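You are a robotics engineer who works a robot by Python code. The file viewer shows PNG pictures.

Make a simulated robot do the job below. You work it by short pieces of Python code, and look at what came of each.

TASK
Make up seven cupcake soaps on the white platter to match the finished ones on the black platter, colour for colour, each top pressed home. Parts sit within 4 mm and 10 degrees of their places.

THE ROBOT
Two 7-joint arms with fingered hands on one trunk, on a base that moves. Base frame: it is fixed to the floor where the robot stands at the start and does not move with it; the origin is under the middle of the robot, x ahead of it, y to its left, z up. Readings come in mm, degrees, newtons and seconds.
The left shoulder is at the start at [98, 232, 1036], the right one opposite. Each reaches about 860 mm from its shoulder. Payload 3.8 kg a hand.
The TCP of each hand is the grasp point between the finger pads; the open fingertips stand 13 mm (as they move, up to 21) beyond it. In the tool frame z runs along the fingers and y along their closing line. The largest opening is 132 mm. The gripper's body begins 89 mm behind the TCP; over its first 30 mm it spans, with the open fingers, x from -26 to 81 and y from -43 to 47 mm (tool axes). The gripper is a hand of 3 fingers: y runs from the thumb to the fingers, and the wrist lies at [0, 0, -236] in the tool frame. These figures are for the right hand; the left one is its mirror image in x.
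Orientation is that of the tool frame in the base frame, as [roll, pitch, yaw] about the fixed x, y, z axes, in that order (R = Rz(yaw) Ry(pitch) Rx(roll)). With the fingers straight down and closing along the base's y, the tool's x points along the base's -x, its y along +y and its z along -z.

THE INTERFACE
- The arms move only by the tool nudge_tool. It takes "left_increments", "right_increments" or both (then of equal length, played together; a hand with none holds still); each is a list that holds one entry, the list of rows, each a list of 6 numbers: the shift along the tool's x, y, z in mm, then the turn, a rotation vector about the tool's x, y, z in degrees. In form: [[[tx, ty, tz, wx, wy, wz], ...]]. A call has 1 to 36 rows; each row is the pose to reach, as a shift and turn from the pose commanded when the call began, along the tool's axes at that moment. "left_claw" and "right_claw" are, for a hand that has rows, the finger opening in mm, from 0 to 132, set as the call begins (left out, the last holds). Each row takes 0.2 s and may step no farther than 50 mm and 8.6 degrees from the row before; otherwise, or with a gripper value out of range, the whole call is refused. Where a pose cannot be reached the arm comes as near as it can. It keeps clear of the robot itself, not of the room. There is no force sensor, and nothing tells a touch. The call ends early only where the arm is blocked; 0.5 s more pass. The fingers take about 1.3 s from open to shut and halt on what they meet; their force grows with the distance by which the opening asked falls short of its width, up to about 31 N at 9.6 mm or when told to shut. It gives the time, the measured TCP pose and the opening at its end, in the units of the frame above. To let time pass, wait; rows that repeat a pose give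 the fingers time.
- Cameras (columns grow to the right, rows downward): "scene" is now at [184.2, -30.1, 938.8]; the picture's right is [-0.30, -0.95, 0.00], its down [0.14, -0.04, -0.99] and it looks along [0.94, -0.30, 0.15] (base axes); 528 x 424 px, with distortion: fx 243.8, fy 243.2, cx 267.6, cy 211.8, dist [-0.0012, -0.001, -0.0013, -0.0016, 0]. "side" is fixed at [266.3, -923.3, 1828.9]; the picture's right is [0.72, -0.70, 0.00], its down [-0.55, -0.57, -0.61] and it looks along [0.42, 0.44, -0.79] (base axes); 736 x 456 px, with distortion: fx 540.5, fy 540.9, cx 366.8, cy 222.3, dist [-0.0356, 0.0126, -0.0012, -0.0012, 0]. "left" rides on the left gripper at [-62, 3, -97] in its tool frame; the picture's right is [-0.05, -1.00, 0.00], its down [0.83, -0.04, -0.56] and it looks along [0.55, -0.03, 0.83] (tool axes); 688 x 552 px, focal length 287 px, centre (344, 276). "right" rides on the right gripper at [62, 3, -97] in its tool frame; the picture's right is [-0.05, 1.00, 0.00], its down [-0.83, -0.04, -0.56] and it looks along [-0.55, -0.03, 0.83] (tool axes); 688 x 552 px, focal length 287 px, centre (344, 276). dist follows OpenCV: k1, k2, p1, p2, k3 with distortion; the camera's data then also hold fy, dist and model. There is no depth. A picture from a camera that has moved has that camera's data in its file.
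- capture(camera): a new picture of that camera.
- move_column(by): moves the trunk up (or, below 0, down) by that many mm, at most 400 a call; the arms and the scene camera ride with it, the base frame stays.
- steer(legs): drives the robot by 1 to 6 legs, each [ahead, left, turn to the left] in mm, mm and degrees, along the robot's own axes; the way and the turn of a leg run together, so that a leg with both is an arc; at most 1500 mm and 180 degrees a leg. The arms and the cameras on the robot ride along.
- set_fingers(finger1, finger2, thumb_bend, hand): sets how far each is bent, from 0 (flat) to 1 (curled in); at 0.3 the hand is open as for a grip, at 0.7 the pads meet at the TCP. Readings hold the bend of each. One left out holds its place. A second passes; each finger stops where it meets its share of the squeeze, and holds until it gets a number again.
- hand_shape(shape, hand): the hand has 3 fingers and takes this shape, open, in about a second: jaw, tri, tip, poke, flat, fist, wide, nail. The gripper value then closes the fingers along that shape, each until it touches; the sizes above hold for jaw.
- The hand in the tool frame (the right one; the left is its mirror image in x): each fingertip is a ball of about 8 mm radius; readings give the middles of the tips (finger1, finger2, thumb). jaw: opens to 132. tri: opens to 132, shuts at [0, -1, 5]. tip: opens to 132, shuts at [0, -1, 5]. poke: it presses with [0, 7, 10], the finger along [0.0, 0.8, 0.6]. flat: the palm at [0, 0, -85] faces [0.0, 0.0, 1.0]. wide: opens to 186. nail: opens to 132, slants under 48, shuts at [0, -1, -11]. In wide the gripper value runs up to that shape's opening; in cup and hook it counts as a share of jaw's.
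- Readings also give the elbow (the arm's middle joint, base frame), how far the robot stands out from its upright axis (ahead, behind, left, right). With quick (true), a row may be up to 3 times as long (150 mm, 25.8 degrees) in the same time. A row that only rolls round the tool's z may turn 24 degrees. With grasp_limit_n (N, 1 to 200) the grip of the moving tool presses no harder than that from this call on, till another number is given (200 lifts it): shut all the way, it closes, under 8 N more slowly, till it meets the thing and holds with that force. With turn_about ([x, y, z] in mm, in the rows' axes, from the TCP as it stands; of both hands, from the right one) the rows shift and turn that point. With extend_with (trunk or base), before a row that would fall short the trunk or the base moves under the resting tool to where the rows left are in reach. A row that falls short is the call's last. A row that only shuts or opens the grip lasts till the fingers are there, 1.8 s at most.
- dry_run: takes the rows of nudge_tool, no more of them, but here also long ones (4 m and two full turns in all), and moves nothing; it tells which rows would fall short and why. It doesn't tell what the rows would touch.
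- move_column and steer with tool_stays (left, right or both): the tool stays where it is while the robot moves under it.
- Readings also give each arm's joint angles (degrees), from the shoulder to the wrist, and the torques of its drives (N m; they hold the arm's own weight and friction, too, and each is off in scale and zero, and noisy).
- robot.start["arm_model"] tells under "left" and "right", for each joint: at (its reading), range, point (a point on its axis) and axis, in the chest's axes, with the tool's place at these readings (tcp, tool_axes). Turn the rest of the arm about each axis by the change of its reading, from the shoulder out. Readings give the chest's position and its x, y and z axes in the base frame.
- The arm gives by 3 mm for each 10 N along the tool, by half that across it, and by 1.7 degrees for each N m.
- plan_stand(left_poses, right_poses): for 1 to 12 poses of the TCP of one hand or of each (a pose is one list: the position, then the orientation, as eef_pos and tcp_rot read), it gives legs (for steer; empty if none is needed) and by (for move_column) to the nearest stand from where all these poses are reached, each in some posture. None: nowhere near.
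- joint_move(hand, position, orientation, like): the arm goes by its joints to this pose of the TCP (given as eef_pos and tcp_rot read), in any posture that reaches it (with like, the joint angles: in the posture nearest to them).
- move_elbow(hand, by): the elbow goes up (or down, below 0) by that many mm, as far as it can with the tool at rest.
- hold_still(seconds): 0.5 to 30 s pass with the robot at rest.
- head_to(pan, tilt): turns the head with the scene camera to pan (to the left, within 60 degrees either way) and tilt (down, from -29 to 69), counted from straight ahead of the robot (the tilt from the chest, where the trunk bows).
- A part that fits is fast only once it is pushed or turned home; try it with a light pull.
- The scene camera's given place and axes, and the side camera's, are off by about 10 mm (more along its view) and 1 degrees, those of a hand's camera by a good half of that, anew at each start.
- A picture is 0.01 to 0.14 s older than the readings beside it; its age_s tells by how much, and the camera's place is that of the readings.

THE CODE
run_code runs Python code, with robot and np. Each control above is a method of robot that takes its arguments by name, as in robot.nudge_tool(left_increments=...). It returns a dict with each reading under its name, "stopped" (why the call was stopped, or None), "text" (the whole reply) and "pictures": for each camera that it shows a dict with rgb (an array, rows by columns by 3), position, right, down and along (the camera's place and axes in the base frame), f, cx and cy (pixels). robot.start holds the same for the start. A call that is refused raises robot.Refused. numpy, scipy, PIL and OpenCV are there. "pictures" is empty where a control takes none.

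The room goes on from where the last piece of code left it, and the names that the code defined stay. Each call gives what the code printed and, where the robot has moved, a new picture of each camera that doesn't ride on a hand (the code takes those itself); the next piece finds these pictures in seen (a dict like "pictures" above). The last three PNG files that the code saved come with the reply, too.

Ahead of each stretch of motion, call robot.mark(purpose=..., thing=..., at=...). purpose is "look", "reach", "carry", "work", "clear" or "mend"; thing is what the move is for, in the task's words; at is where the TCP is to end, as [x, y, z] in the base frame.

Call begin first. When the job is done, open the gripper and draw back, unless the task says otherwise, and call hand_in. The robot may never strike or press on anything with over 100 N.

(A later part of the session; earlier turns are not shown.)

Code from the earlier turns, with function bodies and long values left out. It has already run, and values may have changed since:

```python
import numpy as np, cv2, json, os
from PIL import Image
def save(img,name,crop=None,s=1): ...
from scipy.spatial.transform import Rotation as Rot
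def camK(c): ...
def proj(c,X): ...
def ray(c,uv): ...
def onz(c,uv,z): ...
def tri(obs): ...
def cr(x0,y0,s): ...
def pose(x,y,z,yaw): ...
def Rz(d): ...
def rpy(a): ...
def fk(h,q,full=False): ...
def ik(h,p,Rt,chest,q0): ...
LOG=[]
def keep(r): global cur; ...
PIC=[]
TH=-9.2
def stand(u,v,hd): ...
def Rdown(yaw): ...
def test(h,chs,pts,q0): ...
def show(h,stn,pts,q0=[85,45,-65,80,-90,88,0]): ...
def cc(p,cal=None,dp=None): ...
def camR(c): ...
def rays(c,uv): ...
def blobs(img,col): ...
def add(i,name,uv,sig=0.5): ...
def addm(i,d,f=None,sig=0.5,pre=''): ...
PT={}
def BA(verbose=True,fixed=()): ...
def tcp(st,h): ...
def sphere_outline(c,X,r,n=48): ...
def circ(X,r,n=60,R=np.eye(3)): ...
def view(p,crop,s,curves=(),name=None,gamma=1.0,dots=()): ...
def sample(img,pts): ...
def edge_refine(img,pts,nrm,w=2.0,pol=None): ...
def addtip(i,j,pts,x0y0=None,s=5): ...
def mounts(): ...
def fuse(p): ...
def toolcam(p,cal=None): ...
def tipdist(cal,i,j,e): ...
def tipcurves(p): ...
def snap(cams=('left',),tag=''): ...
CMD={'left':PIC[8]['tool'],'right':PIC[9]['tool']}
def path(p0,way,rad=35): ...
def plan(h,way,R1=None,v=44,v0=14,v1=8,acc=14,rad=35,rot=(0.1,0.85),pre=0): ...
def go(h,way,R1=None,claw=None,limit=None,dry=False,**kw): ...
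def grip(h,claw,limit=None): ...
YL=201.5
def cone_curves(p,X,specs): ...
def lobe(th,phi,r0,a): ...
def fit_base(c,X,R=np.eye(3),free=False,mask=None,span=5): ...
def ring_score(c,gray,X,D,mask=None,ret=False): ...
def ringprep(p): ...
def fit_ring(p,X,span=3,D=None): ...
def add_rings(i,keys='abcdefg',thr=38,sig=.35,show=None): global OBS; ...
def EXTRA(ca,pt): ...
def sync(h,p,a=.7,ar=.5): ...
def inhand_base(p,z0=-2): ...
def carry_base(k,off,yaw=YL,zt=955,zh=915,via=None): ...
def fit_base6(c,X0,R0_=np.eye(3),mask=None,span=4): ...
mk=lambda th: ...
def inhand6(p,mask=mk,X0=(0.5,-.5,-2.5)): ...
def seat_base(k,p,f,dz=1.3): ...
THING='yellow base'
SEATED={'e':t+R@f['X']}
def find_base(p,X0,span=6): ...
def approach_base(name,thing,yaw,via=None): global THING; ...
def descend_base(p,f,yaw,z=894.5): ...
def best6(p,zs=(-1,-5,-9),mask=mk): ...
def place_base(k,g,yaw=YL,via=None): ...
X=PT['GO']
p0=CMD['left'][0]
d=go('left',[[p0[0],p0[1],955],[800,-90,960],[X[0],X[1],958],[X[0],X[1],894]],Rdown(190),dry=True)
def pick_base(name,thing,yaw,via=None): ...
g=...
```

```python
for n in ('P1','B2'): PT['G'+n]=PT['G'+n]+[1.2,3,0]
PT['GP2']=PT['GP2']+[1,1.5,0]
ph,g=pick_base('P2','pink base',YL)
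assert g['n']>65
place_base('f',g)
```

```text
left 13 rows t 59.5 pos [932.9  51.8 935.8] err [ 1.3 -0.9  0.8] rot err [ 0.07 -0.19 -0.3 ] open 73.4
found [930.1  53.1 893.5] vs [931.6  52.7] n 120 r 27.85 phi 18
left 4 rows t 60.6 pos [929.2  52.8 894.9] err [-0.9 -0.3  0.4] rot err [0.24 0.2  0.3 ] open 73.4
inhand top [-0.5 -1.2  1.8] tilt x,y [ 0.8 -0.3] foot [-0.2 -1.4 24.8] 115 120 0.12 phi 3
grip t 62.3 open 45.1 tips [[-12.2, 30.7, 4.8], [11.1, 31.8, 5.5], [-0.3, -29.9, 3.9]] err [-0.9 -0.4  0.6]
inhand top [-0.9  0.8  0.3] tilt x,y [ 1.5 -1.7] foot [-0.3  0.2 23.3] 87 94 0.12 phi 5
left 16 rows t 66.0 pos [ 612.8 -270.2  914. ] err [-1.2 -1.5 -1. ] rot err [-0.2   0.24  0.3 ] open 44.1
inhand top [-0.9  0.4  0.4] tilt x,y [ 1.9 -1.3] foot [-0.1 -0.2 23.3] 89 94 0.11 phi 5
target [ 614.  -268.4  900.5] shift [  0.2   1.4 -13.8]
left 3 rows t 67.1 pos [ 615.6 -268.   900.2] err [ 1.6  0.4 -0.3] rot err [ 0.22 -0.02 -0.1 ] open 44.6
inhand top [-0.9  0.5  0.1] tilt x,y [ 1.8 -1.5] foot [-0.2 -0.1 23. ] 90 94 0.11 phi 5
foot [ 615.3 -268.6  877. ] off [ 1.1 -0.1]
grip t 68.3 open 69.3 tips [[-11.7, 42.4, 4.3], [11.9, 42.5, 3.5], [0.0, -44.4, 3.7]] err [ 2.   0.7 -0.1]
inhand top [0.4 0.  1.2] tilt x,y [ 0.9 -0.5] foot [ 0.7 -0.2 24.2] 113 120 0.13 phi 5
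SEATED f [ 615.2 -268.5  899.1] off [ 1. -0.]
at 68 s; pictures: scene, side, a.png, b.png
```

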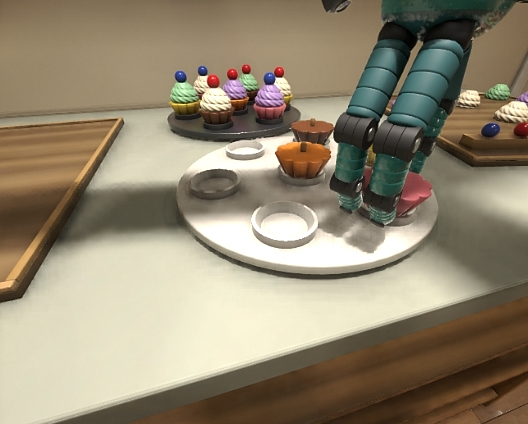

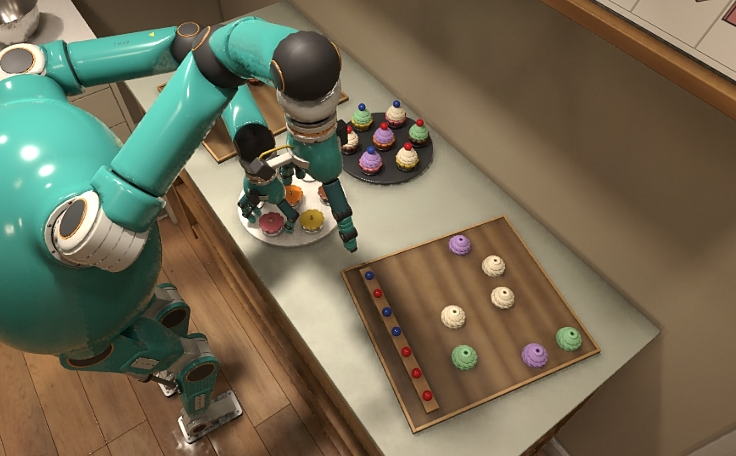

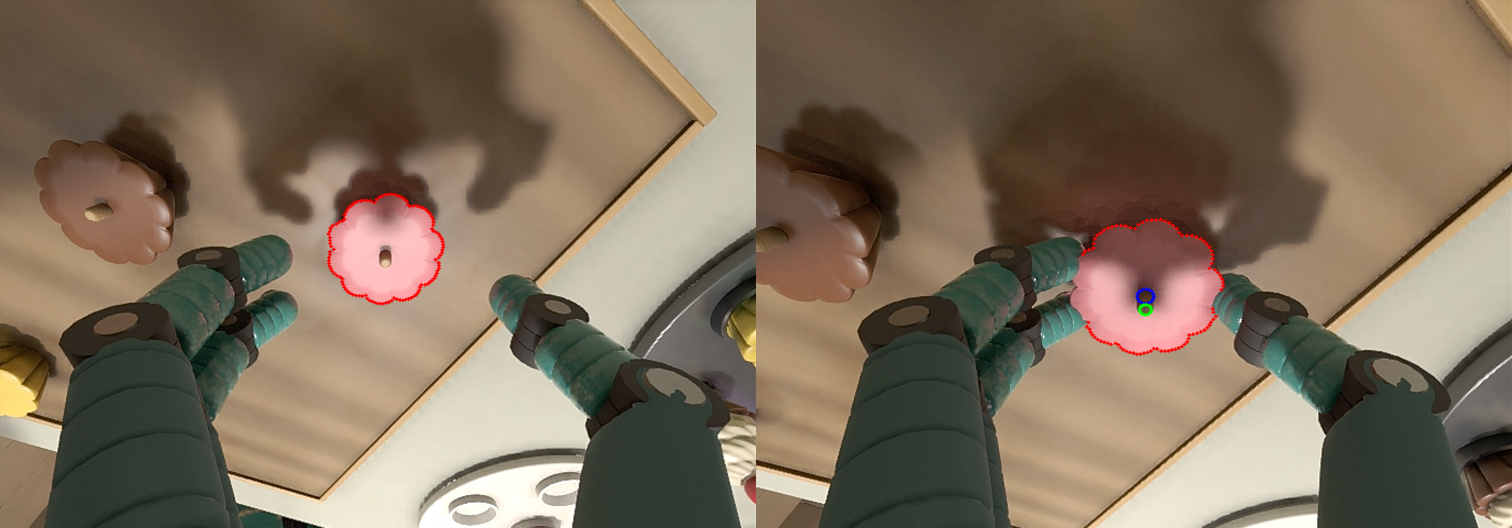

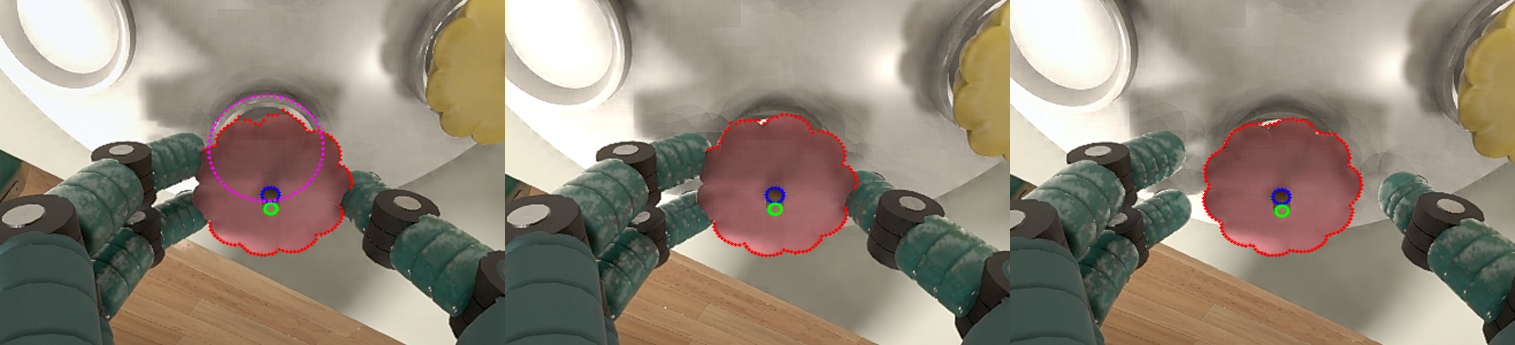

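```python
fb=find_base(ph,PT['GB2']); PT['TB2']=fb['X']
ph,g=pick_base('P1','pink base',YL)
assert g['n']>65
place_base('b',g)
```

```text
found [898.8 174.2 893.5] vs [900.5 176. ] n 113 r 27.82 phi 4
left 19 rows t 72.5 pos [938.1 283.5 936.5] err [-1.2  1.2  1.5] rot err [ 0.04 -0.09 -0.1 ] open 73.8
found [938.2 280.9 893.5] vs [939.3 282.3] n 117 r 27.9 phi 2
left 4 rows t 73.6 pos [938.3 281.5 893.3] err [ 0.1  0.6 -1.2] rot err [ 0.07 -0.19 -0.  ] open 73.8
inhand top [-0.  -0.9  0.6] tilt x,y [ 0.9 -0.5] foot [ 0.3 -1.1 23.6] 113 120 0.13 phi 20
grip t 75.1 open 40.4 tips [[-12.0, 27.5, 4.8], [12.5, 28.4, 4.7], [-0.1, -26.9, 4.2]] err [-0.1  0.9 -1.1]
inhand top [ 0.8  1.6 -8. ] tilt x,y [ 0.9 -3.2] foot [ 1.2  0.3 15. ] 89 94 0.12 phi 23
left 17 rows t 78.9 pos [ 778.9 -204.2  915.1] err [-0.4 -0.1  0.1] rot err [-0.09 -0.04 -0.  ] open 40.2
inhand top [ 0.7  0.7 -6.8] tilt x,y [ 1.8 -2.4] foot [ 1.5 -0.3 16.2] 89 93 0.12 phi 23
target [ 779.4 -203.5  893.4] shift [  0.2   0.6 -22.2]
left 4 rows t 79.9 pos [ 780.  -203.7  892.4] err [ 0.6 -0.2 -1. ] rot err [-0.09 -0.04 -0.1 ] open 40.2
inhand top [ 0.6  0.7 -6.9] tilt x,y [ 1.7 -2.4] foot [ 1.3 -0.2 16.1] 86 94 0.13 phi 23
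foot [ 778.6 -204.9  876.6] off [ 0.5 -0.6]
grip t 81.1 open 69.3 tips [[-12.1, 41.9, 5.9], [11.9, 42.7, 4.9], [0.4, -44.3, 4.7]] err [ 0.6  0.7 -1.7]
inhand top [ 1.3 -0.1 -7.2] tilt x,y [0.6 0.5] foot [ 1.5  0.1 15.8] 117 120 0.12 phi 23
SEATED b [ 778.6 -203.4  899.4] off [0.5 0.8]
at 81 s; pictures: scene, side, a.png, b.png
```

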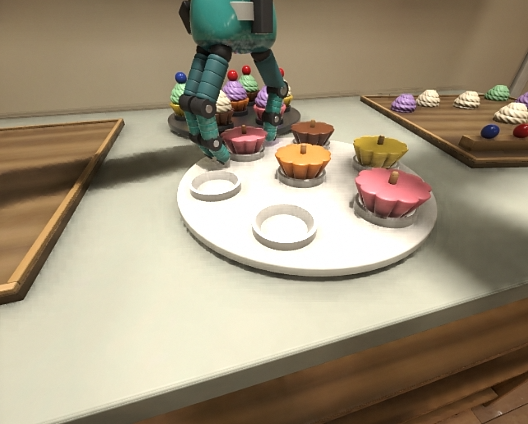

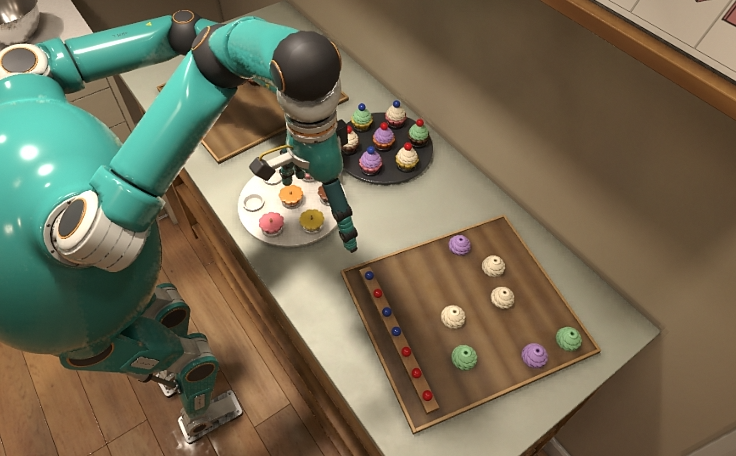

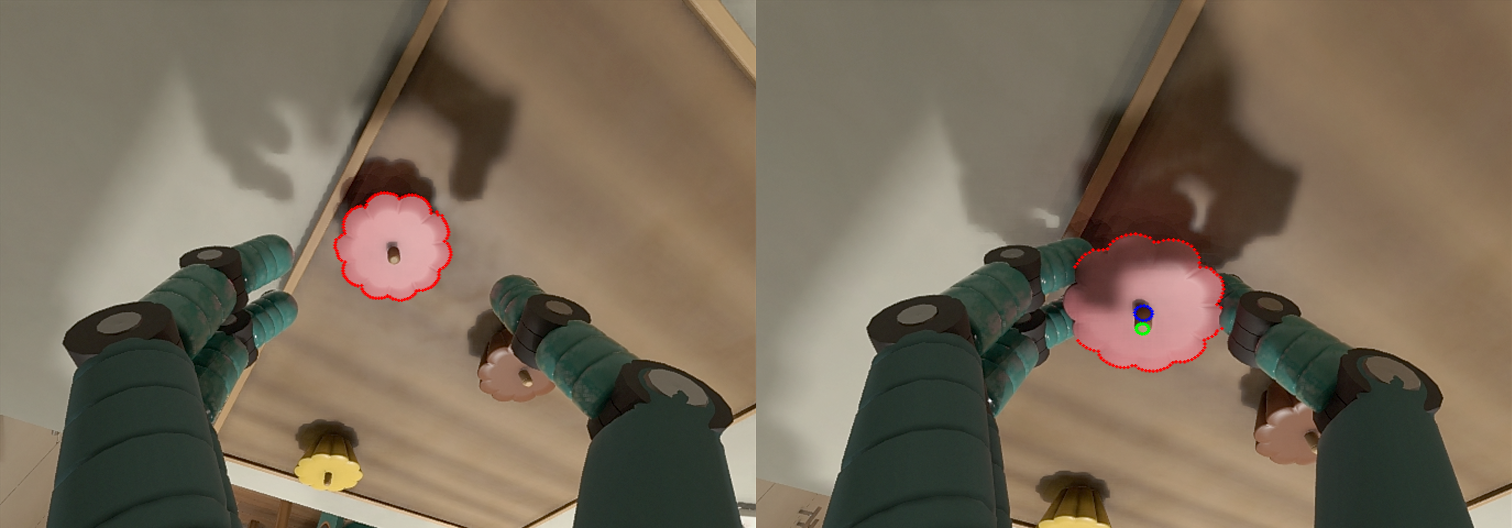

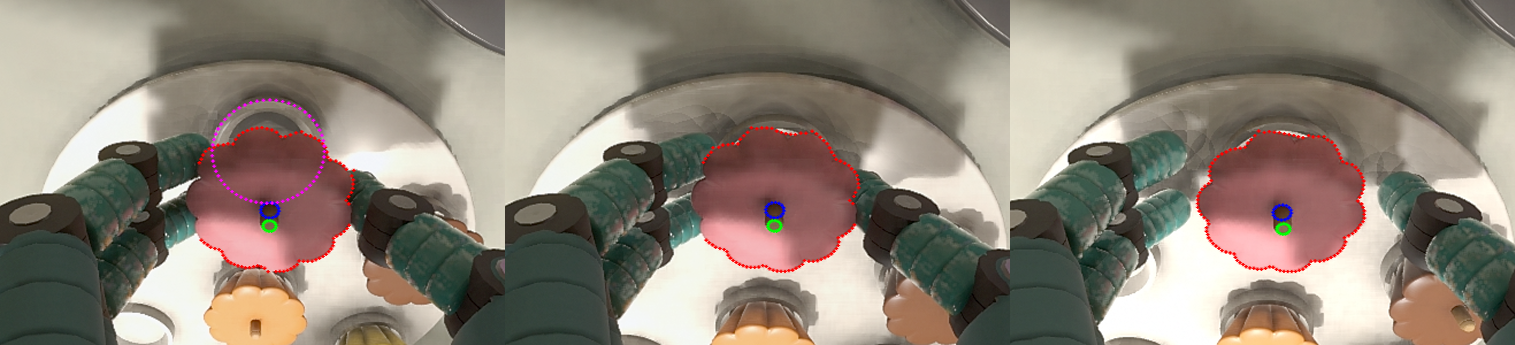

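```python
ph,g=pick_base('B2','brown base',YL)
assert g['n']>65
place_base('g',g)
```

```text
left 13 rows t 84.1 pos [896.9 173.8 937.3] err [-1.9 -0.4  2.3] rot err [-0.28 -0.11 -0.2 ] open 73.9
found [899.7 171.6 893.5] vs [898.8 174.2] n 119 r 27.98 phi 4
left 4 rows t 85.4 pos [899.3 171.6 893.6] err [-0.4  0.  -0.9] rot err [ 0.13 -0.06  0.3 ] open 73.9
inhand top [-0.5  1.3  0.5] tilt x,y [ 0.2 -0.2] foot [-0.4  1.2 23.5] 114 117 0.05 phi 18
grip t 86.9 open 38.9 tips [[-12.4, 27.2, 5.6], [11.8, 25.8, 5.5], [0.3, -26.2, 3.2]] err [-0.8  0.  -0.6]
inhand top [-0.6  1.2 -3.7] tilt x,y [-4.5 -1.6] foot [-2.5  0.6 19.2] 56 94 0.44 phi 16
inhand top [ -2.1   1.4 -10.4] tilt x,y [ 0.2 -2.6] foot [-2.   0.3 12.6] 92 94 0.08 phi 15
left 16 rows t 90.5 pos [ 626.8 -182.6  914.3] err [ 1.2 -0.2 -0.7] rot err [ 0.26 -0.11  0.3 ] open 41.7
inhand top [-1.1  0.5 -8.2] tilt x,y [-2.1 -2.6] foot [-1.9 -0.5 14.7] 85 86 0.1 phi 14
target [ 625.4 -181.5  891.9] shift [ -1.4   1.3 -22.3]
Traceback (most recent call last):
  File "code42", line 4, in <module>
    place_base('g',g)
    ~~~~~~~~~~^^^^^^^
  File "code37", line 15, in place_base
    assert tg[2]>892
           ^^^^^^^^^
AssertionError
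at 91 s; pictures: scene, side, a.png
```

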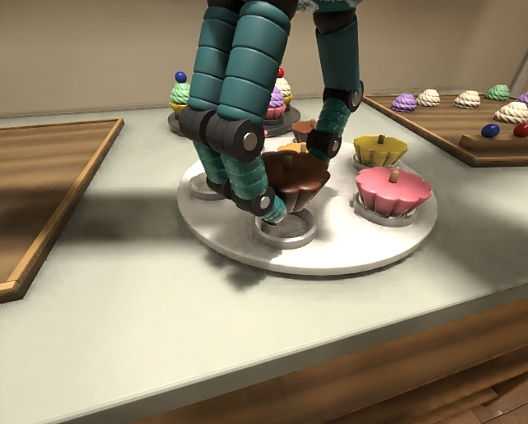

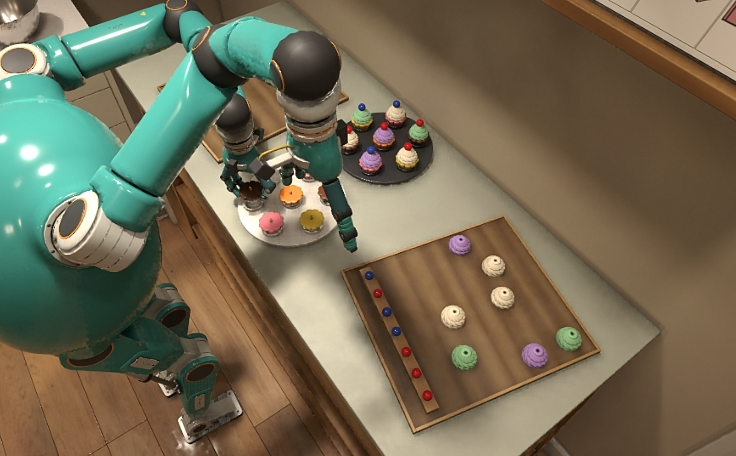

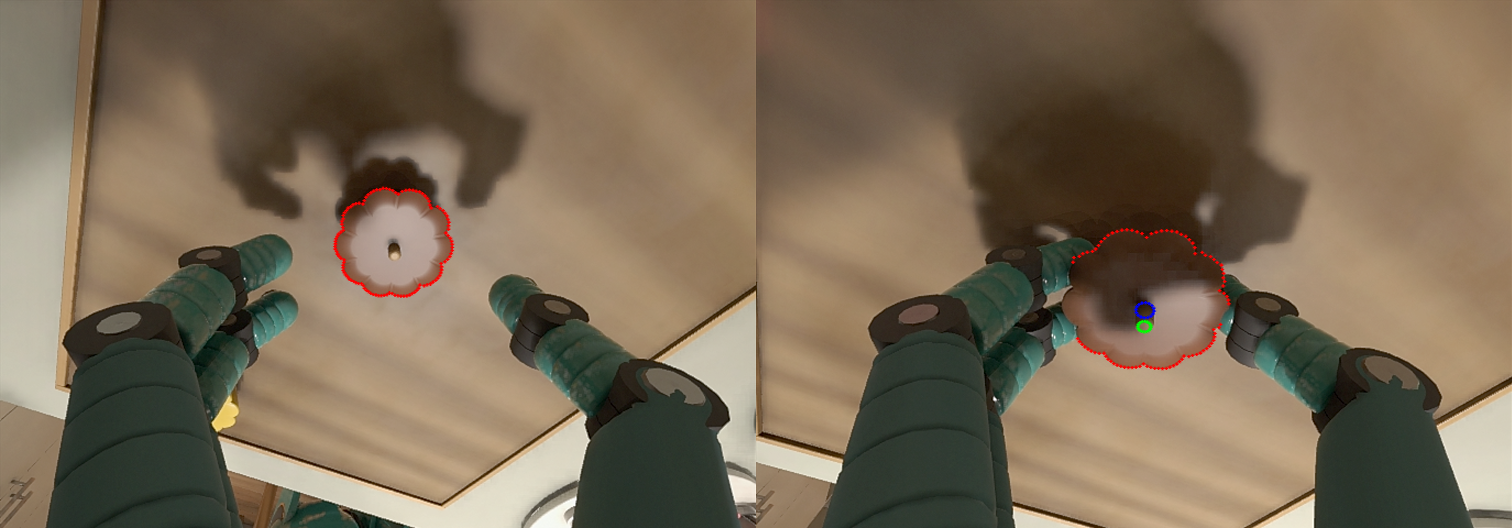

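```python
def finish_base(k,p,yaw=YL,dosync=True):
    f=best6(p); assert f['n']>65
    ims=[view(p,(120,100,560,400),1.15,f['cu']+[proj(cc(p),circ(PT['R'+k],24.5))],gamma=.7)]
    if dosync: sync('left',p)
    R1=Rdown(yaw); tg=np.r_[PT['R'+k][:2],899.5-23+0.3]-R1@f['foot']; tg[2]=max(tg[2],893.5); p0=CMD['left'][0]; print('target',tg,'shift',tg-p0)
    r=go('left',[[tg[0],tg[1],(p0[2]+tg[2])/2],tg],R1,rad=6,v0=8,v1=4,acc=5)
    p=snap(('left',),'seat_'+k)['left']; f=best6(p); t,R=p['tool']; ft=t+R@f['foot']; print('foot',ft,'off',(ft-PT['R'+k])[:2])
    ims.append(view(p,(120,100,560,400),1.15,f['cu'],gamma=.7))
    if f['n']>65 and ft[2]<881.5 and np.linalg.norm((ft-PT['R'+k])[:2])<3.5:
        robot.mark(purpose='clear',thing=THING,at=[float(v) for v in tg])
        r=grip('left',70); p=snap(('left',),'rel_'+k)['left']; f=best6(p,(-2,-5),None); t,R=p['tool']; SEATED[k]=t+R@f['X']; print('SEATED',k,SEATED[k],'off',(SEATED[k]-PT['R'+k])[:2]); sync('left',p)
        ims.append(view(p,(120,100,560,400),1.15,f['cu'],gamma=.7))
    Image.fromarray(np.hstack(ims)).save('b.png')
def place_base(k,g,yaw=YL,via=None):
    robot.mark(purpose='carry',thing=THING,at=[float(PT['R'+k][0]),float(PT['R'+k][1]),898.])
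    r=carry_base(k,g['foot'],yaw,via=via); assert not r['stopped']
    finish_base(k,snap(('left',),'hover_'+k)['left'],yaw)
finish_base('g',PIC[-1],dosync=False)
```

```text
inhand top [-1.1  0.5 -8.2] tilt x,y [-2.1 -2.6] foot [-1.9 -0.5 14.7] 85 86 0.1 phi 14
target [ 625.4 -181.5  893.5] shift [ -1.4   1.3 -20.7]
left 3 rows t 91.6 pos [ 627.9 -182.   894. ] err [ 2.5 -0.5  0.5] rot err [ 0.17 -0.15  0.3 ] open 41.7
inhand top [-1.   0.5 -8.1] tilt x,y [-2.1 -2.7] foot [-1.8 -0.6 14.9] 85 91 0.07 phi 14
foot [ 629.  -182.3  878.3] off [ 1.7 -0.9]
grip t 92.5 open 69.7 tips [[-11.8, 42.8, 5.1], [11.2, 41.3, 5.2], [0.4, -44.7, 3.2]] err [ 2.6 -0.4  1. ]
inhand top [-1.  -0.5 -6. ] tilt x,y [ 0.5 -0.1] foot [-0.8 -0.6 17. ] 116 118 0.09 phi 14
SEATED g [ 628.4 -182.4  899.7] off [ 1.  -1.1]
at 93 s; pictures: scene, side, b.png
```

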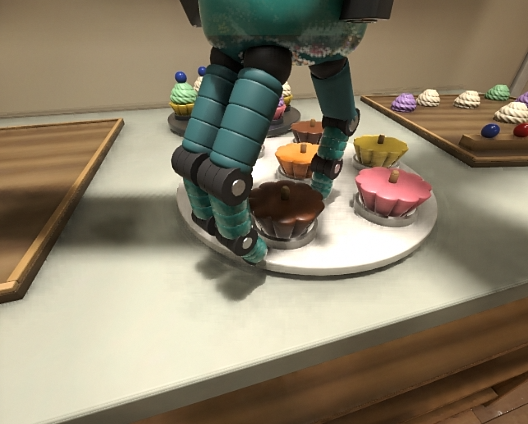

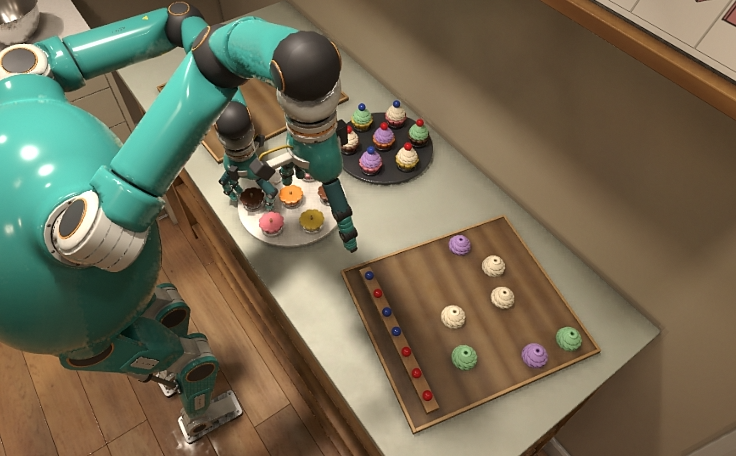

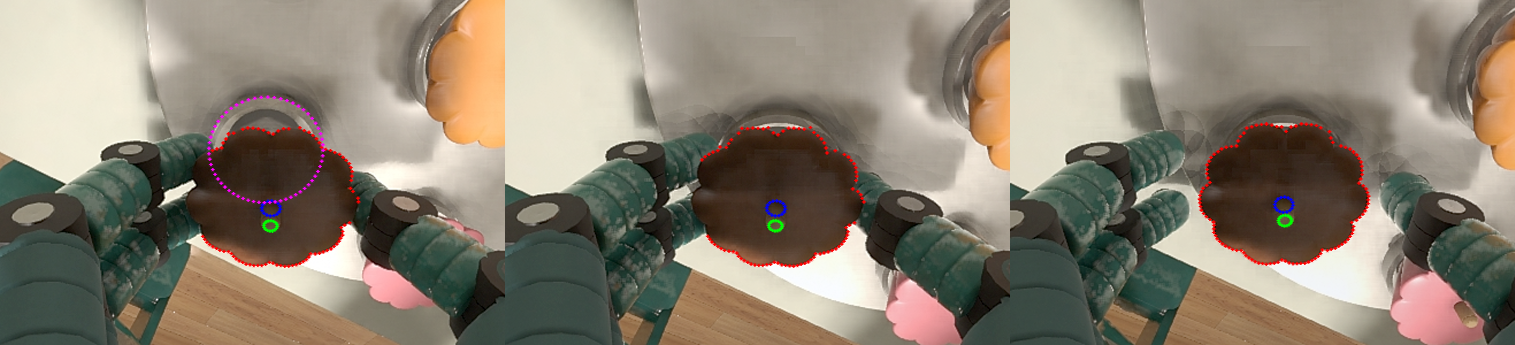

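```python
ph,g=pick_base('Y1','yellow base',YL)
assert g['n']>65
place_base('a',g)
```

```text
left 14 rows t 95.7 pos [742.3 243.8 933.8] err [ 0.4  0.3 -1.2] rot err [-0.19 -0.07 -0.1 ] open 73.5
found [742.8 243.4 893.5] vs [741.9 243.5] n 118 r 27.93 phi 35
left 4 rows t 96.9 pos [741.9 242.6 894.5] err [-0.9 -0.8  0. ] rot err [-0.13  0.06 -0.1 ] open 73.5
inhand top [-0.6  0.8  0.4] tilt x,y [ 0.5 -0. ] foot [-0.4  0.8 23.4] 117 120 0.11 phi 23
grip t 98.2 open 46.0 tips [[-12.5, 31.0, 5.0], [11.8, 31.1, 4.9], [-0.5, -30.2, 4.6]] err [-0.6 -0.6  0.3]
inhand top [-0.2  0.9 -0.3] tilt x,y [ 0.8 -0.6] foot [ 0.1  0.7 22.7] 92 94 0.11 phi 23
left 14 rows t 101.5 pos [ 709.9 -150.9  914.7] err [ 0.3 -1.1 -0.3] rot err [-0.06 -0.13 -0.1 ] open 45.0
inhand top [-0.1  0.5 -0.1] tilt x,y [-0.3 -0.9] foot [-0.2  0.1 22.9] 90 94 0.13 phi 24
target [ 709.  -149.4  899.7] shift [ -0.5   1.2 -14.9]
left 3 rows t 102.5 pos [ 708.8 -148.8  900. ] err [-0.2  0.6  0.3] rot err [-0.06 -0.13 -0.1 ] open 44.7
inhand top [-0.2  0.4 -0.2] tilt x,y [-0.8 -0.9] foot [-0.5  0.  22.8] 83 94 0.13 phi 23
foot [ 709.3 -149.1  876.8] off [0.1 0. ]
grip t 103.7 open 68.5 tips [[-11.8, 42.0, 4.6], [11.8, 42.7, 4.5], [-0.7, -42.5, 4.0]] err [-0.3  0.7  0.6]
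inhand top [-0.3 -0.2  1.1] tilt x,y [0.4 0.2] foot [-0.2 -0.2 24.1] 118 120 0.1 phi 24
SEATED a [ 709.1 -149.4  898.8] off [-0.1 -0.2]
at 104 s; pictures: scene, side, a.png, b.png
```

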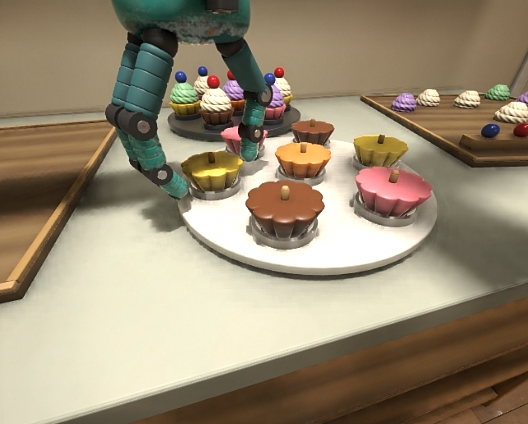

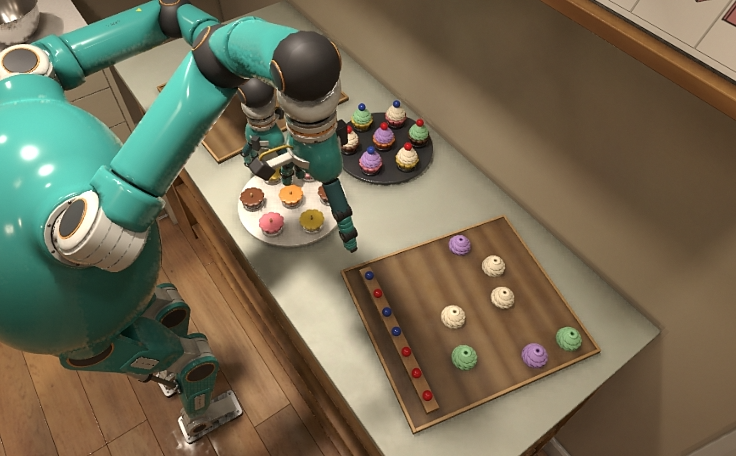

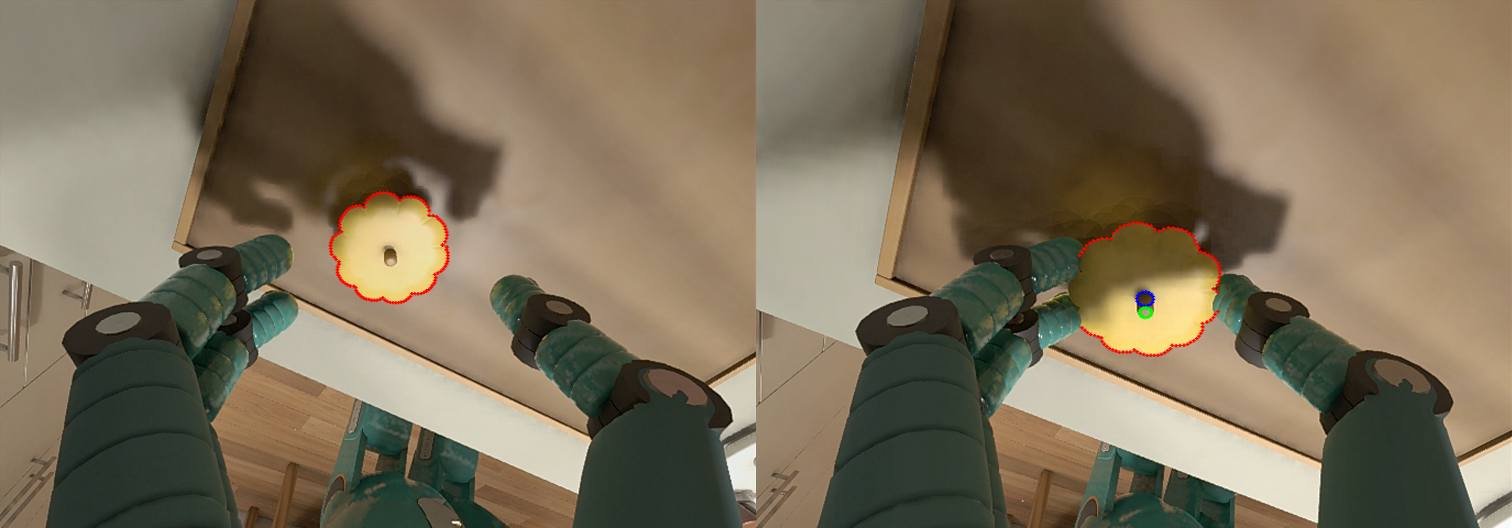

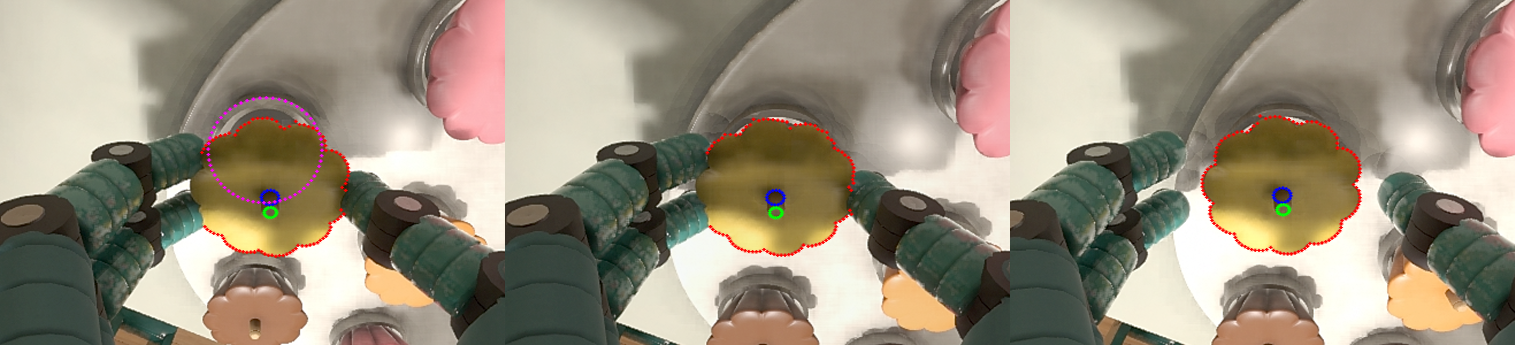

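```python
print(SEATED); st=LOG[-1]; print(st['robot x, y, heading'],st['chest position'],st['right_joint angles'],st['right_eef_pos'])
S2=cc(PIC[0]); C2=cc(PIC[1])
n=np.cross(ray(S2,(592,0)),ray(S2,(735,108)))
for uv in [(6,52),(230,75),(456,99)]:
    d=ray(C2,uv); t=n@(S2['position']-C2['position'])/(n@d); print('shelf',C2['position']+t*d)
print('shelf corner',tri([(cc(PIC[1]),(456,95)),(cc(PIC[6]),(479,79))]))
YR=261.5
Rpts=[(k,[*PT['W'+k][:2],z],YR) for k,z in [('V1',878),('C1',878),('G2',878),('G2',960),('V2',878)]]+[(k,[*PT[k][:2],897],YR) for k in ['E1','E4','E7']]+[(k,[*PT['R'+k][:2],z],YR) for k,z in [('a',912),('a',990),('b',912),('b',990),('f',912),('g',990)]]
for stn in [(298,-320,20),(298,-345,25),(298,-300,15)]: show('right',stn,Rpts)
```

```text
{'e': array([ 683.6, -323. ,  899.9]), 'd': array([ 765.1, -291.5,  898.7]), 'c': array([ 696. , -236.6,  899.1]), 'f': array([ 615.2, -268.5,  899.1]), 'b': array([ 778.6, -203.4,  899.4]), 'g': array([ 628.4, -182.4,  899.7]), 'a': array([ 709.1, -149.4,  898.8])}
[299.2, -53.9, -9.0] [308.6, -59.7, 1150.1] [137.5, 14.1, 77.1, 96.6, 54.6, 115.4, -5.7] [549.2, -537.1, 1247.2]
shelf [1156.9  585.1 1580.2]
shelf [ 987.  -138.7 1533.3]
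shelf [ 795.2 -963.2 1478.7]
shelf corner (array([  835.6, -1032.7,  1535.3]), [array([ 0.6, -0.3]), array([-0.7,  0.3])])
stand (298, -320, 20)
   V1 0.0 [ 81.  62. -60.  72. -95.  88.  46.]
   C1 0.0 [ 79.  67. -59.  65. -93.  87.  34.]
   G2 0.0 [ 71.  77. -57.  45. -87.  85.   3.]
   G2 0.0 [ 78.  80. -52.  45. -92.  95.   3.]
   V2 0.0 [ 43.  90. -32.  78. -88.  84.  20.]
   E1 0.0 [ 77.  73. -60. 124. -93.  88.  87.]
   E4 0.0 [ 61. 102. -54. 135. -88.  74.  72.]
   E7 0.0 [ 44. 131. -59. 134. -76.  47.  41.]
   a 0.0 [104.  10. -69.  58. -97.  92.  89.]
   a 0.0 [112.  12. -66.  57. -91.  98.  88.]
   b 0.0 [102.  16. -67.  54. -97.  92.  77.]
   b 0.0 [110.  18. -66.  53. -92.  98.  77.]
   f 0.0 [ 96.  32. -69. 107. -95.  94. 114.]
   g 0.0 [111.  20. -69.  85. -85.  95. 108.]
stand (298, -345, 25)
   V1 0.0 [ 79.  67. -60.  77. -93.  87.  51.]
   C1 0.0 [ 73.  73. -55.  72. -93.  87.  39.]
   G2 0.0 [ 57.  84. -43.  56. -88.  85.  10.]
   G2 0.0 [ 66.  88. -43.  56. -89.  95.  10.]
   V2 0.0 [ 52. 103. -56.  85. -75.  70.  22.]
   E1 0.0 [ 75.  76. -58. 126. -93.  88.  91.]
   E4 0.0 [ 63. 106. -58. 139. -88.  70.  76.]
   E7 0.0 [ 45. 135. -65. 139. -77.  43.  44.]
   a 0.0 [103.  12. -68.  57. -97.  93.  90.]
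   a 0.0 [111.  14. -66.  56. -91.  98.  90.]
   b 0.0 [103.  20. -69.  54. -95.  91.  80.]
   b 0.0 [109.  21. -66.  53. -92.  98.  79.]
   f 0.0 [ 96.  33. -68. 106. -95.  94. 116.]
   g 0.0 [110.  22. -68.  83. -86.  96. 109.]
stand (298, -300, 15)
   V1 0.0 [ 85.  56. -62.  65. -96.  89.  41.]
   C1 0.0 [ 84.  61. -64.  58. -93.  87.  29.]
   G2 0.0 [ 81.  66. -63.  29. -89.  86.  -6.]
   G2 0.0 [ 88.  69. -58.  30. -95.  95.  -5.]
   V2 0.0 [ 58.  84. -45.  71. -89.  85.  15.]
   E1 0.0 [ 79.  69. -60. 121. -94.  90.  83.]
   E4 0.0 [ 55.  94. -44. 131. -89.  81.  67.]
   E7 0.0 [ 39. 125. -50. 130. -76.  52.  39.]
   a 0.0 [106.   7. -69.  58. -96.  92.  86.]
   a 0.0 [114.   9. -67.  56. -90.  97.  86.]
   b 0.0 [104.  12. -68.  51. -97.  92.  74.]
   b 0.0 [111.  14. -66.  50. -92.  98.  74.]
   f 0.0 [ 95.  28. -67. 106. -97.  97. 110.]
   g 0.0 [111.  17. -67.  85. -87.  97. 105.]
at 104 s; pictures: none, as the robot has not moved
```

```python
ST1=(np.array([299.2,-53.9,0]),-9.0); ST2=(Rz(TH)@np.array([287,-338,0.]),TH+20)
def back(p,yaw):  # pose at stand 1 that becomes p at stand 2
    loc=Rz(-ST2[1])@(np.array(p,float)-ST2[0]); return ST1[0]+Rz(ST1[1])@loc, yaw-ST2[1]+ST1[1]
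print(ST2)
pR,yR=back([*PT['WV1'][:2],1040],YR); pL,yL=back([735,40,965],263); print(pR,yR,pL,yL)
chs=(np.array(st['chest position']),np.array(st['chest axes']).T)
qR,e=ik('right',pR,Rdown(yR),chs,np.array([90,55,-65,75,-92,92,45.])); print(qR,e)
q0=np.array(st['right_joint angles']); a0=np.array(st['right_eef_pos'])
for s_ in np.linspace(0,1,9):
    a,b,pts=fk('right',q0+(qR-q0)*s_,True); A=chs[0]+chs[1]@a; dd=(pR-a0)/np.linalg.norm(pR-a0)
    print(A,'dev',np.linalg.norm(np.cross(A-a0,dd)).round(),'wrist',chs[0]+chs[1]@pts[5],'elbow',chs[0]+chs[1]@pts[3])
CMD['right']=tcp(st,'right')
print(go('right',[pR],Rdown(yR),dry=True)['text'])
print(go('right',[pR,[740,-280,1040]],Rdown(yR),dry=True)['text'])
```

```text
(array([ 229.3, -379.5,    0. ]), 10.8)
[ 838.1 -466.9 1040. ] 241.7 [917.1 169.5 965. ] 243.2
[100.7  61.2 -62.2  62.9 -89.  103.5  44.1] 7.165887534236308e-05
[ 548.5 -536.9 1246.3] dev 1.0 wrist [ 548.2 -536.9 1482.7] elbow [ 591.  -277.8 1339.6]
[ 438.3 -541.9 1315.8] dev 22.0 wrist [ 519.8 -515.7 1536.1] elbow [ 596.1 -311.9 1331. ]
[ 363.9 -479.3 1396.4] dev 104.0 wrist [ 517.4 -474.3 1576. ] elbow [ 598.7 -343.8 1319.5]
[ 359.1 -368.3 1461.2] dev 229.0 wrist [ 545.5 -424.8 1595.1] elbow [ 599.2 -374.  1305.3]
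[ 435.7 -250.9 1479.8] dev 347.0 wrist [ 601.2 -381.4 1586.8] elbow [ 597.3 -403.  1288.5]
[ 572.7 -178.  1431.6] dev 404.0 wrist [ 674.5 -357.2 1547.3] elbow [ 592.6 -431.5 1269.4]
[ 720.8 -188.7 1319.3] dev 360.0 wrist [ 749.9 -361.9 1477.4] elbow [ 584.2 -460.1 1248.6]
[ 822.3 -293.1 1172.6] dev 212.0 wrist [ 809.7 -399.3 1383.4] elbow [ 570.9 -488.7 1227.1]
[ 838.1 -466.8 1040. ] dev 0.0 wrist [ 838.1 -466.8 1276.3] elbow [ 551.8 -517.2 1206.2]
every row is in reach
right fingertips at the last pose, as now bent (base frame): [[767.0, -442.0, 1033.0], [779.0, -421.0, 1033.0], [904.0, -502.0, 1034.0]]
every row is in reach
right fingertips at the last pose, as now bent (base frame): [[669.0, -256.0, 1033.0], [681.0, -234.0, 1033.0], [806.0, -316.0, 1034.0]]
at 104 s; pictures: scene, side
```

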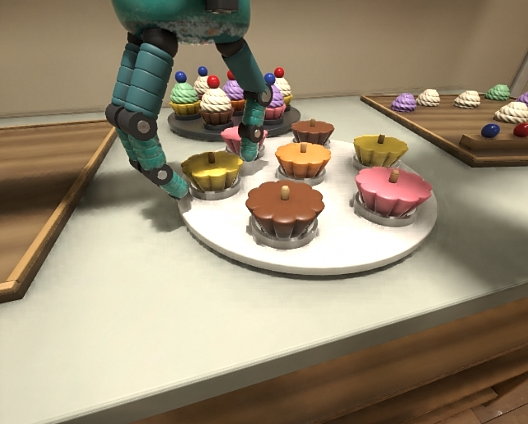

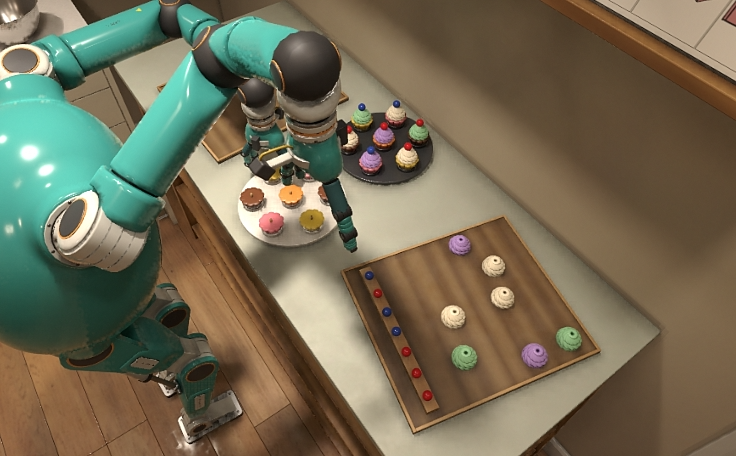

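```python
pL,yL=back([735,20,932],263); RL=Rdown(yL)@Rot.from_euler('y',15,degrees=True).as_matrix()
p0=CMD['left'][0]; way=[[p0[0],p0[1],960],[pL[0]-40,pL[1]-60,955],pL]
d=go('left',way,RL,dry=True); print(pL,d['text'])
if 'every row' in d['text']:
    robot.mark(purpose='clear',thing='yellow base',at=[float(v) for v in pL])
    r=go('left',way,RL,rad=25,rot=(.15,.95))
    Q=snap(('scene','right','left'),'bases_done')
    D=Rz(-ST1[1])@(ST2[0]-ST1[0]); th=ST2[1]-ST1[1]; leg=Rz(-th/2)@D/np.sinc(np.radians(th)/2/np.pi); print(leg,th)
    robot.mark(purpose='reach',thing='cupcake tops',at=[628.,-745.,1246.])
    r=keep(robot.steer(legs=[[float(leg[0]),float(leg[1]),float(th)]])); print(r['text'])
    Q2=snap(('left','right'),'stand2')
    save(Q2['left']['rgb'],'a.png'); save(Q2['right']['rgb'],'b.png')
```

```text
[910.4 150.7 932. ] every row is in reach
left fingertips at the last pose, as now bent (base frame): [[877.0, 179.0, 924.0], [865.0, 159.0, 931.0], [948.0, 131.0, 928.0]]
left 12 rows t 106.5 pos [908.3 152.1 934.1] err [-2.1  1.4  2.1] rot err [0.09 0.17 0.25] open 69.0
[ -75.4 -326.1    0. ] 19.8
time_s: 110.3
left_eef_pos: [732.8, 16.5, 935.2]
left_tcp_rot: [179.8, -15.0, -97.2]
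left_opening: 69.0
left_shape: jaw
left_bend: [0.49, 0.49, 0.49]
left_fingertips: [[-12.5, 42.9, 4.9], [11.8, 42.7, 4.5], [0.2, -44.4, 4.2]]
left_joint angles: [91.2, 65.8, -69.6, 68.0, -72.3, 87.7, 4.2]
left_joint torques: [16.64, 5.98, 6.31, 0.05, 0.24, 0.04, -0.03]
left_elbow: [441.8, 104.3, 1166.9]
right_eef_pos: [621.7, -752.3, 1246.7]
right_tcp_rot: [179.9, 0.1, -169.4]
right_opening: 131.8
right_shape: jaw
right_bend: [0.3, 0.3, 0.3]
right_fingertips: [[11.8, 74.0, 4.2], [-12.3, 74.5, 5.7], [-0.1, -74.8, 3.6]]
right_joint angles: [137.8, 14.3, 77.0, 96.5, 54.4, 115.5, -5.8]
right_joint torques: [11.59, 1.23, -4.49, -2.55, -0.11, 0.05, -0.02]
right_elbow: [576.0, -492.6, 1340.2]
trunk travel left (down, up): [-444.0, 38.0]
robot x, y, heading: [225.6, -389.2, 10.6]
stands out: [649.0, 280.0, 510.0, 520.0]
chest position: [237.6, -383.2, 1149.2]
chest axes: [[0.9431, 0.1751, -0.2828], [-0.1825, 0.9832, 0.0002], [0.2781, 0.0514, 0.9592]]
head pan, tilt: [-14.9, 35.0]
at 110 s; pictures: scene, side, a.png, b.png
```

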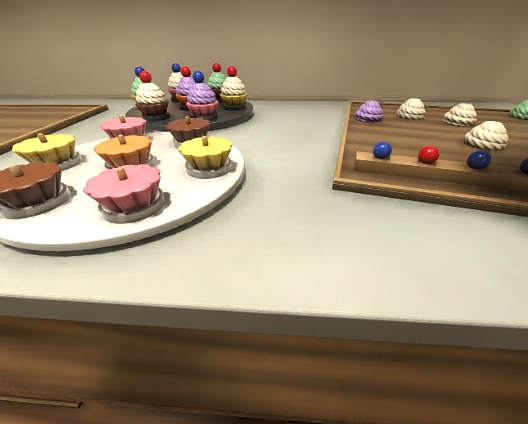

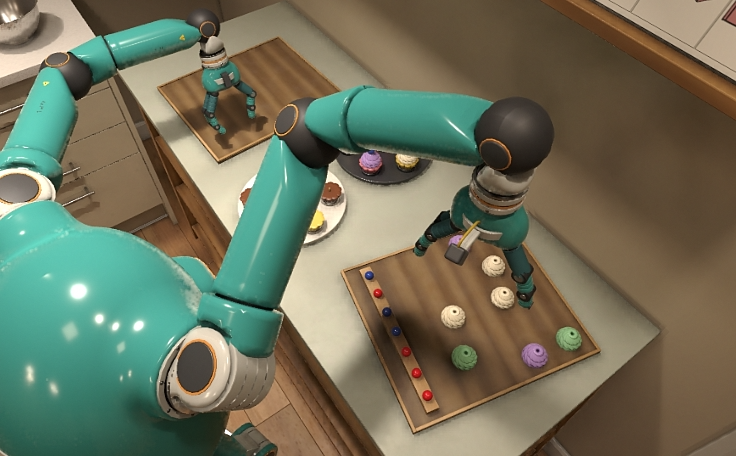

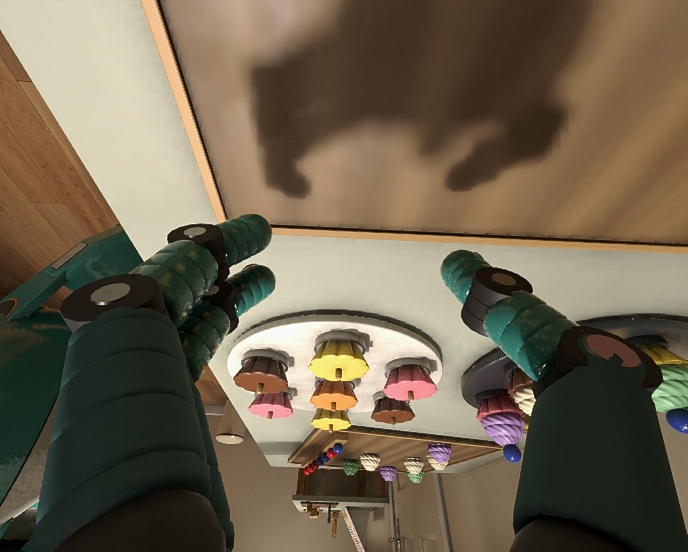

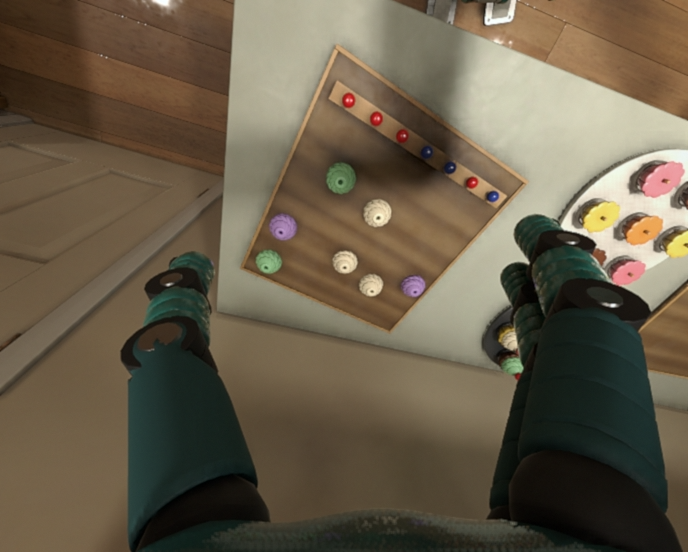

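```python
robot.mark(purpose='look',thing='white platter',at=LOG[-1]['right_eef_pos'])
r=keep(robot.head_to(pan=10,tilt=33))
Q3=snap(('scene','left','right'),'stand2b')
CMD['left']=Q3['left']['tool']; CMD['right']=Q3['right']['tool']
def dry_poses(h,poses):
    p0,R0_=CMD[h]; rows=[[*map(float,R0_.T@(np.array(p,float)-p0)),*map(float,Rot.from_matrix(R0_.T@R).as_rotvec(degrees=True))] for p,R in poses]
    return robot.dry_run(**{h+'_increments':[rows]})['text']
V1=PT['WV1']; V2=PT['WV2']; G2=PT['WG2']; RR=Rdown(YR)
for nm,X in (('V1',V1),('V2',V2),('G2',G2)):
    print(nm,dry_poses('right',[([X[0],X[1],960],RR),([X[0],X[1],878],RR),([X[0],X[1],980],RR),([696,-236,980],RR),([696,-236,912],RR),([709,-149,960],RR)]))
st=LOG[-1]; chs=(np.array(st['chest position']),np.array(st['chest axes']).T)
for nm,X in (('V1',V1),('V2',V2),('G2',G2)):
    for q in ([90,55,-65,75,-92,92,45.],[100,5,90,60,100,90,0.]): print(nm,*ik('right',[X[0],X[1],960],RR,chs,np.array(q)))
```

```text
V1 right hand would fall short: row 4, 5, 6 (row 4: joint 2, 3 at its end (1 is at the shoulder); short by 112.0 mm and 0.0 degrees; another posture of the arm reaches the last pose; with extend_with the robot looks for a place from which the rows are in reach)
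right fingertips at the last pose, as now bent (base frame): [[633.0, -151.0, 955.0], [637.0, -127.0, 955.0], [782.0, -161.0, 956.0]]
V2 right hand would fall short: row 4, 5, 6 (row 4: joint 2, 3 at its end (1 is at the shoulder); short by 173.0 mm and 0.0 degrees; another posture of the arm reaches the last pose; with extend_with the robot looks for a place from which the rows are in reach)
right fingertips at the last pose, as now bent (base frame): [[633.0, -151.0, 955.0], [637.0, -127.0, 955.0], [782.0, -161.0, 956.0]]
G2 right hand would fall short: row 4, 5, 6 (row 4: joint 2, 3 at its end (1 is at the shoulder); short by 149.0 mm and 0.0 degrees; another posture of the arm reaches the last pose; with extend_with the robot looks for a place from which the rows are in reach)
right fingertips at the last pose, as now bent (base frame): [[633.0, -151.0, 955.0], [637.0, -127.0, 955.0], [782.0, -161.0, 956.0]]
V1 [ 93.4  60.  -63.4  65.6 -90.9  95.4  45.1] 3.98319100669986e-05
V1 [107.2  -0.5  90.8  65.8 100.7 101.5 -23.1] 0.00010068504969950318
V2 [ 69.8  94.6 -53.5  77.2 -80.9  88.9  21. ] 0.0008353822867300872
V2 [ 99.1  22.7  92.3  77.8  99.3 103.2 -59.5] 0.00020234025821213173
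G2 [ 85.3  77.3 -62.3  42.5 -88.   93.5   4.2] 0.0003336777344239568
G2 [ 98.5  38.   93.   42.8 102.8  99.  -39.8] 0.00014582439833175679
at 112 s; pictures: scene, side
```

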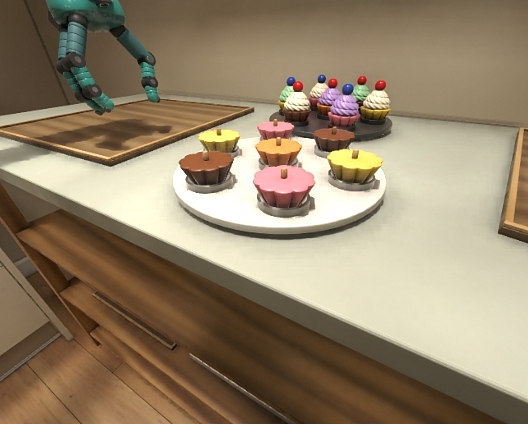

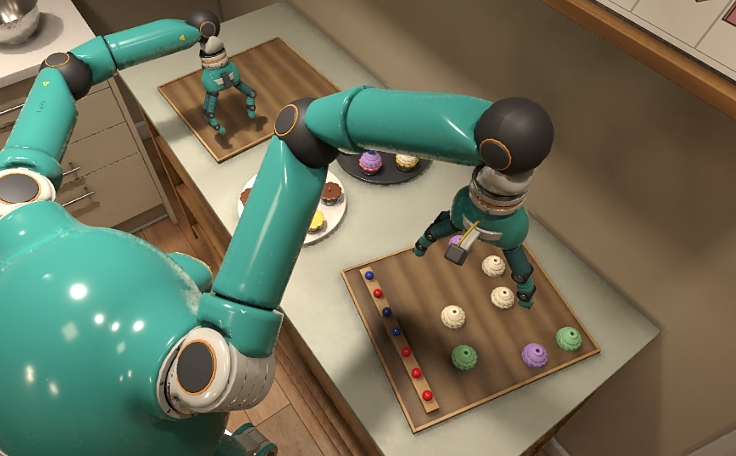

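```python
tg=[float(V1[0]),float(V1[1]),1020.]
qR,e=ik('right',tg,RR,chs,np.array([95,58,-63,65,-91,98,45.])); print(qR,e)
robot.mark(purpose='reach',thing='violet top',at=[tg[0],tg[1],880.])
try:
    r=keep(robot.joint_move(hand='right',position=tg,orientation=[180.,0.,YR-360],like=[float(v) for v in qR])); print(r['text'])
except robot.Refused as ex: print('REFUSED',ex)
```

```text
[ 99.   60.1 -61.9  62.8 -90.  101.9  44. ] 1.823351156877319e-05
time_s: 118.6
left_eef_pos: [731.6, 17.6, 934.1]
left_tcp_rot: [179.8, -15.0, -97.2]
left_opening: 69.1
left_shape: jaw
left_bend: [0.49, 0.49, 0.49]
left_fingertips: [[-12.5, 42.9, 4.9], [11.8, 42.7, 4.5], [0.2, -44.4, 4.2]]
left_joint angles: [91.0, 65.7, -69.7, 67.8, -72.3, 87.7, 4.1]
left_joint torques: [16.95, 6.69, 6.02, 0.15, 0.16, -0.05, -0.03]
left_elbow: [442.1, 110.0, 1168.4]
right_eef_pos: [876.4, -586.3, 1019.1]
right_tcp_rot: [180.0, 0.1, -98.6]
right_opening: 131.9
right_shape: jaw
right_bend: [0.3, 0.3, 0.3]
right_fingertips: [[11.8, 74.0, 4.2], [-12.3, 74.5, 5.7], [-0.1, -74.8, 3.6]]
right_joint angles: [98.5, 60.2, -61.3, 62.9, -90.3, 101.9, 44.1]
right_joint torques: [15.99, 6.21, 5.81, 0.6, -0.03, 0.04, 0.05]
right_elbow: [621.1, -731.5, 1194.6]
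trunk travel left (down, up): [-444.0, 38.0]
robot x, y, heading: [225.6, -389.3, 10.6]
stands out: [687.0, 280.0, 510.0, 479.0]
chest position: [236.9, -383.2, 1150.5]
chest axes: [[0.9436, 0.1752, -0.2808], [-0.1825, 0.9832, -0.0001], [0.2761, 0.0513, 0.9598]]
head pan, tilt: [10.0, 33.0]
at 119 s; pictures: scene, side
```

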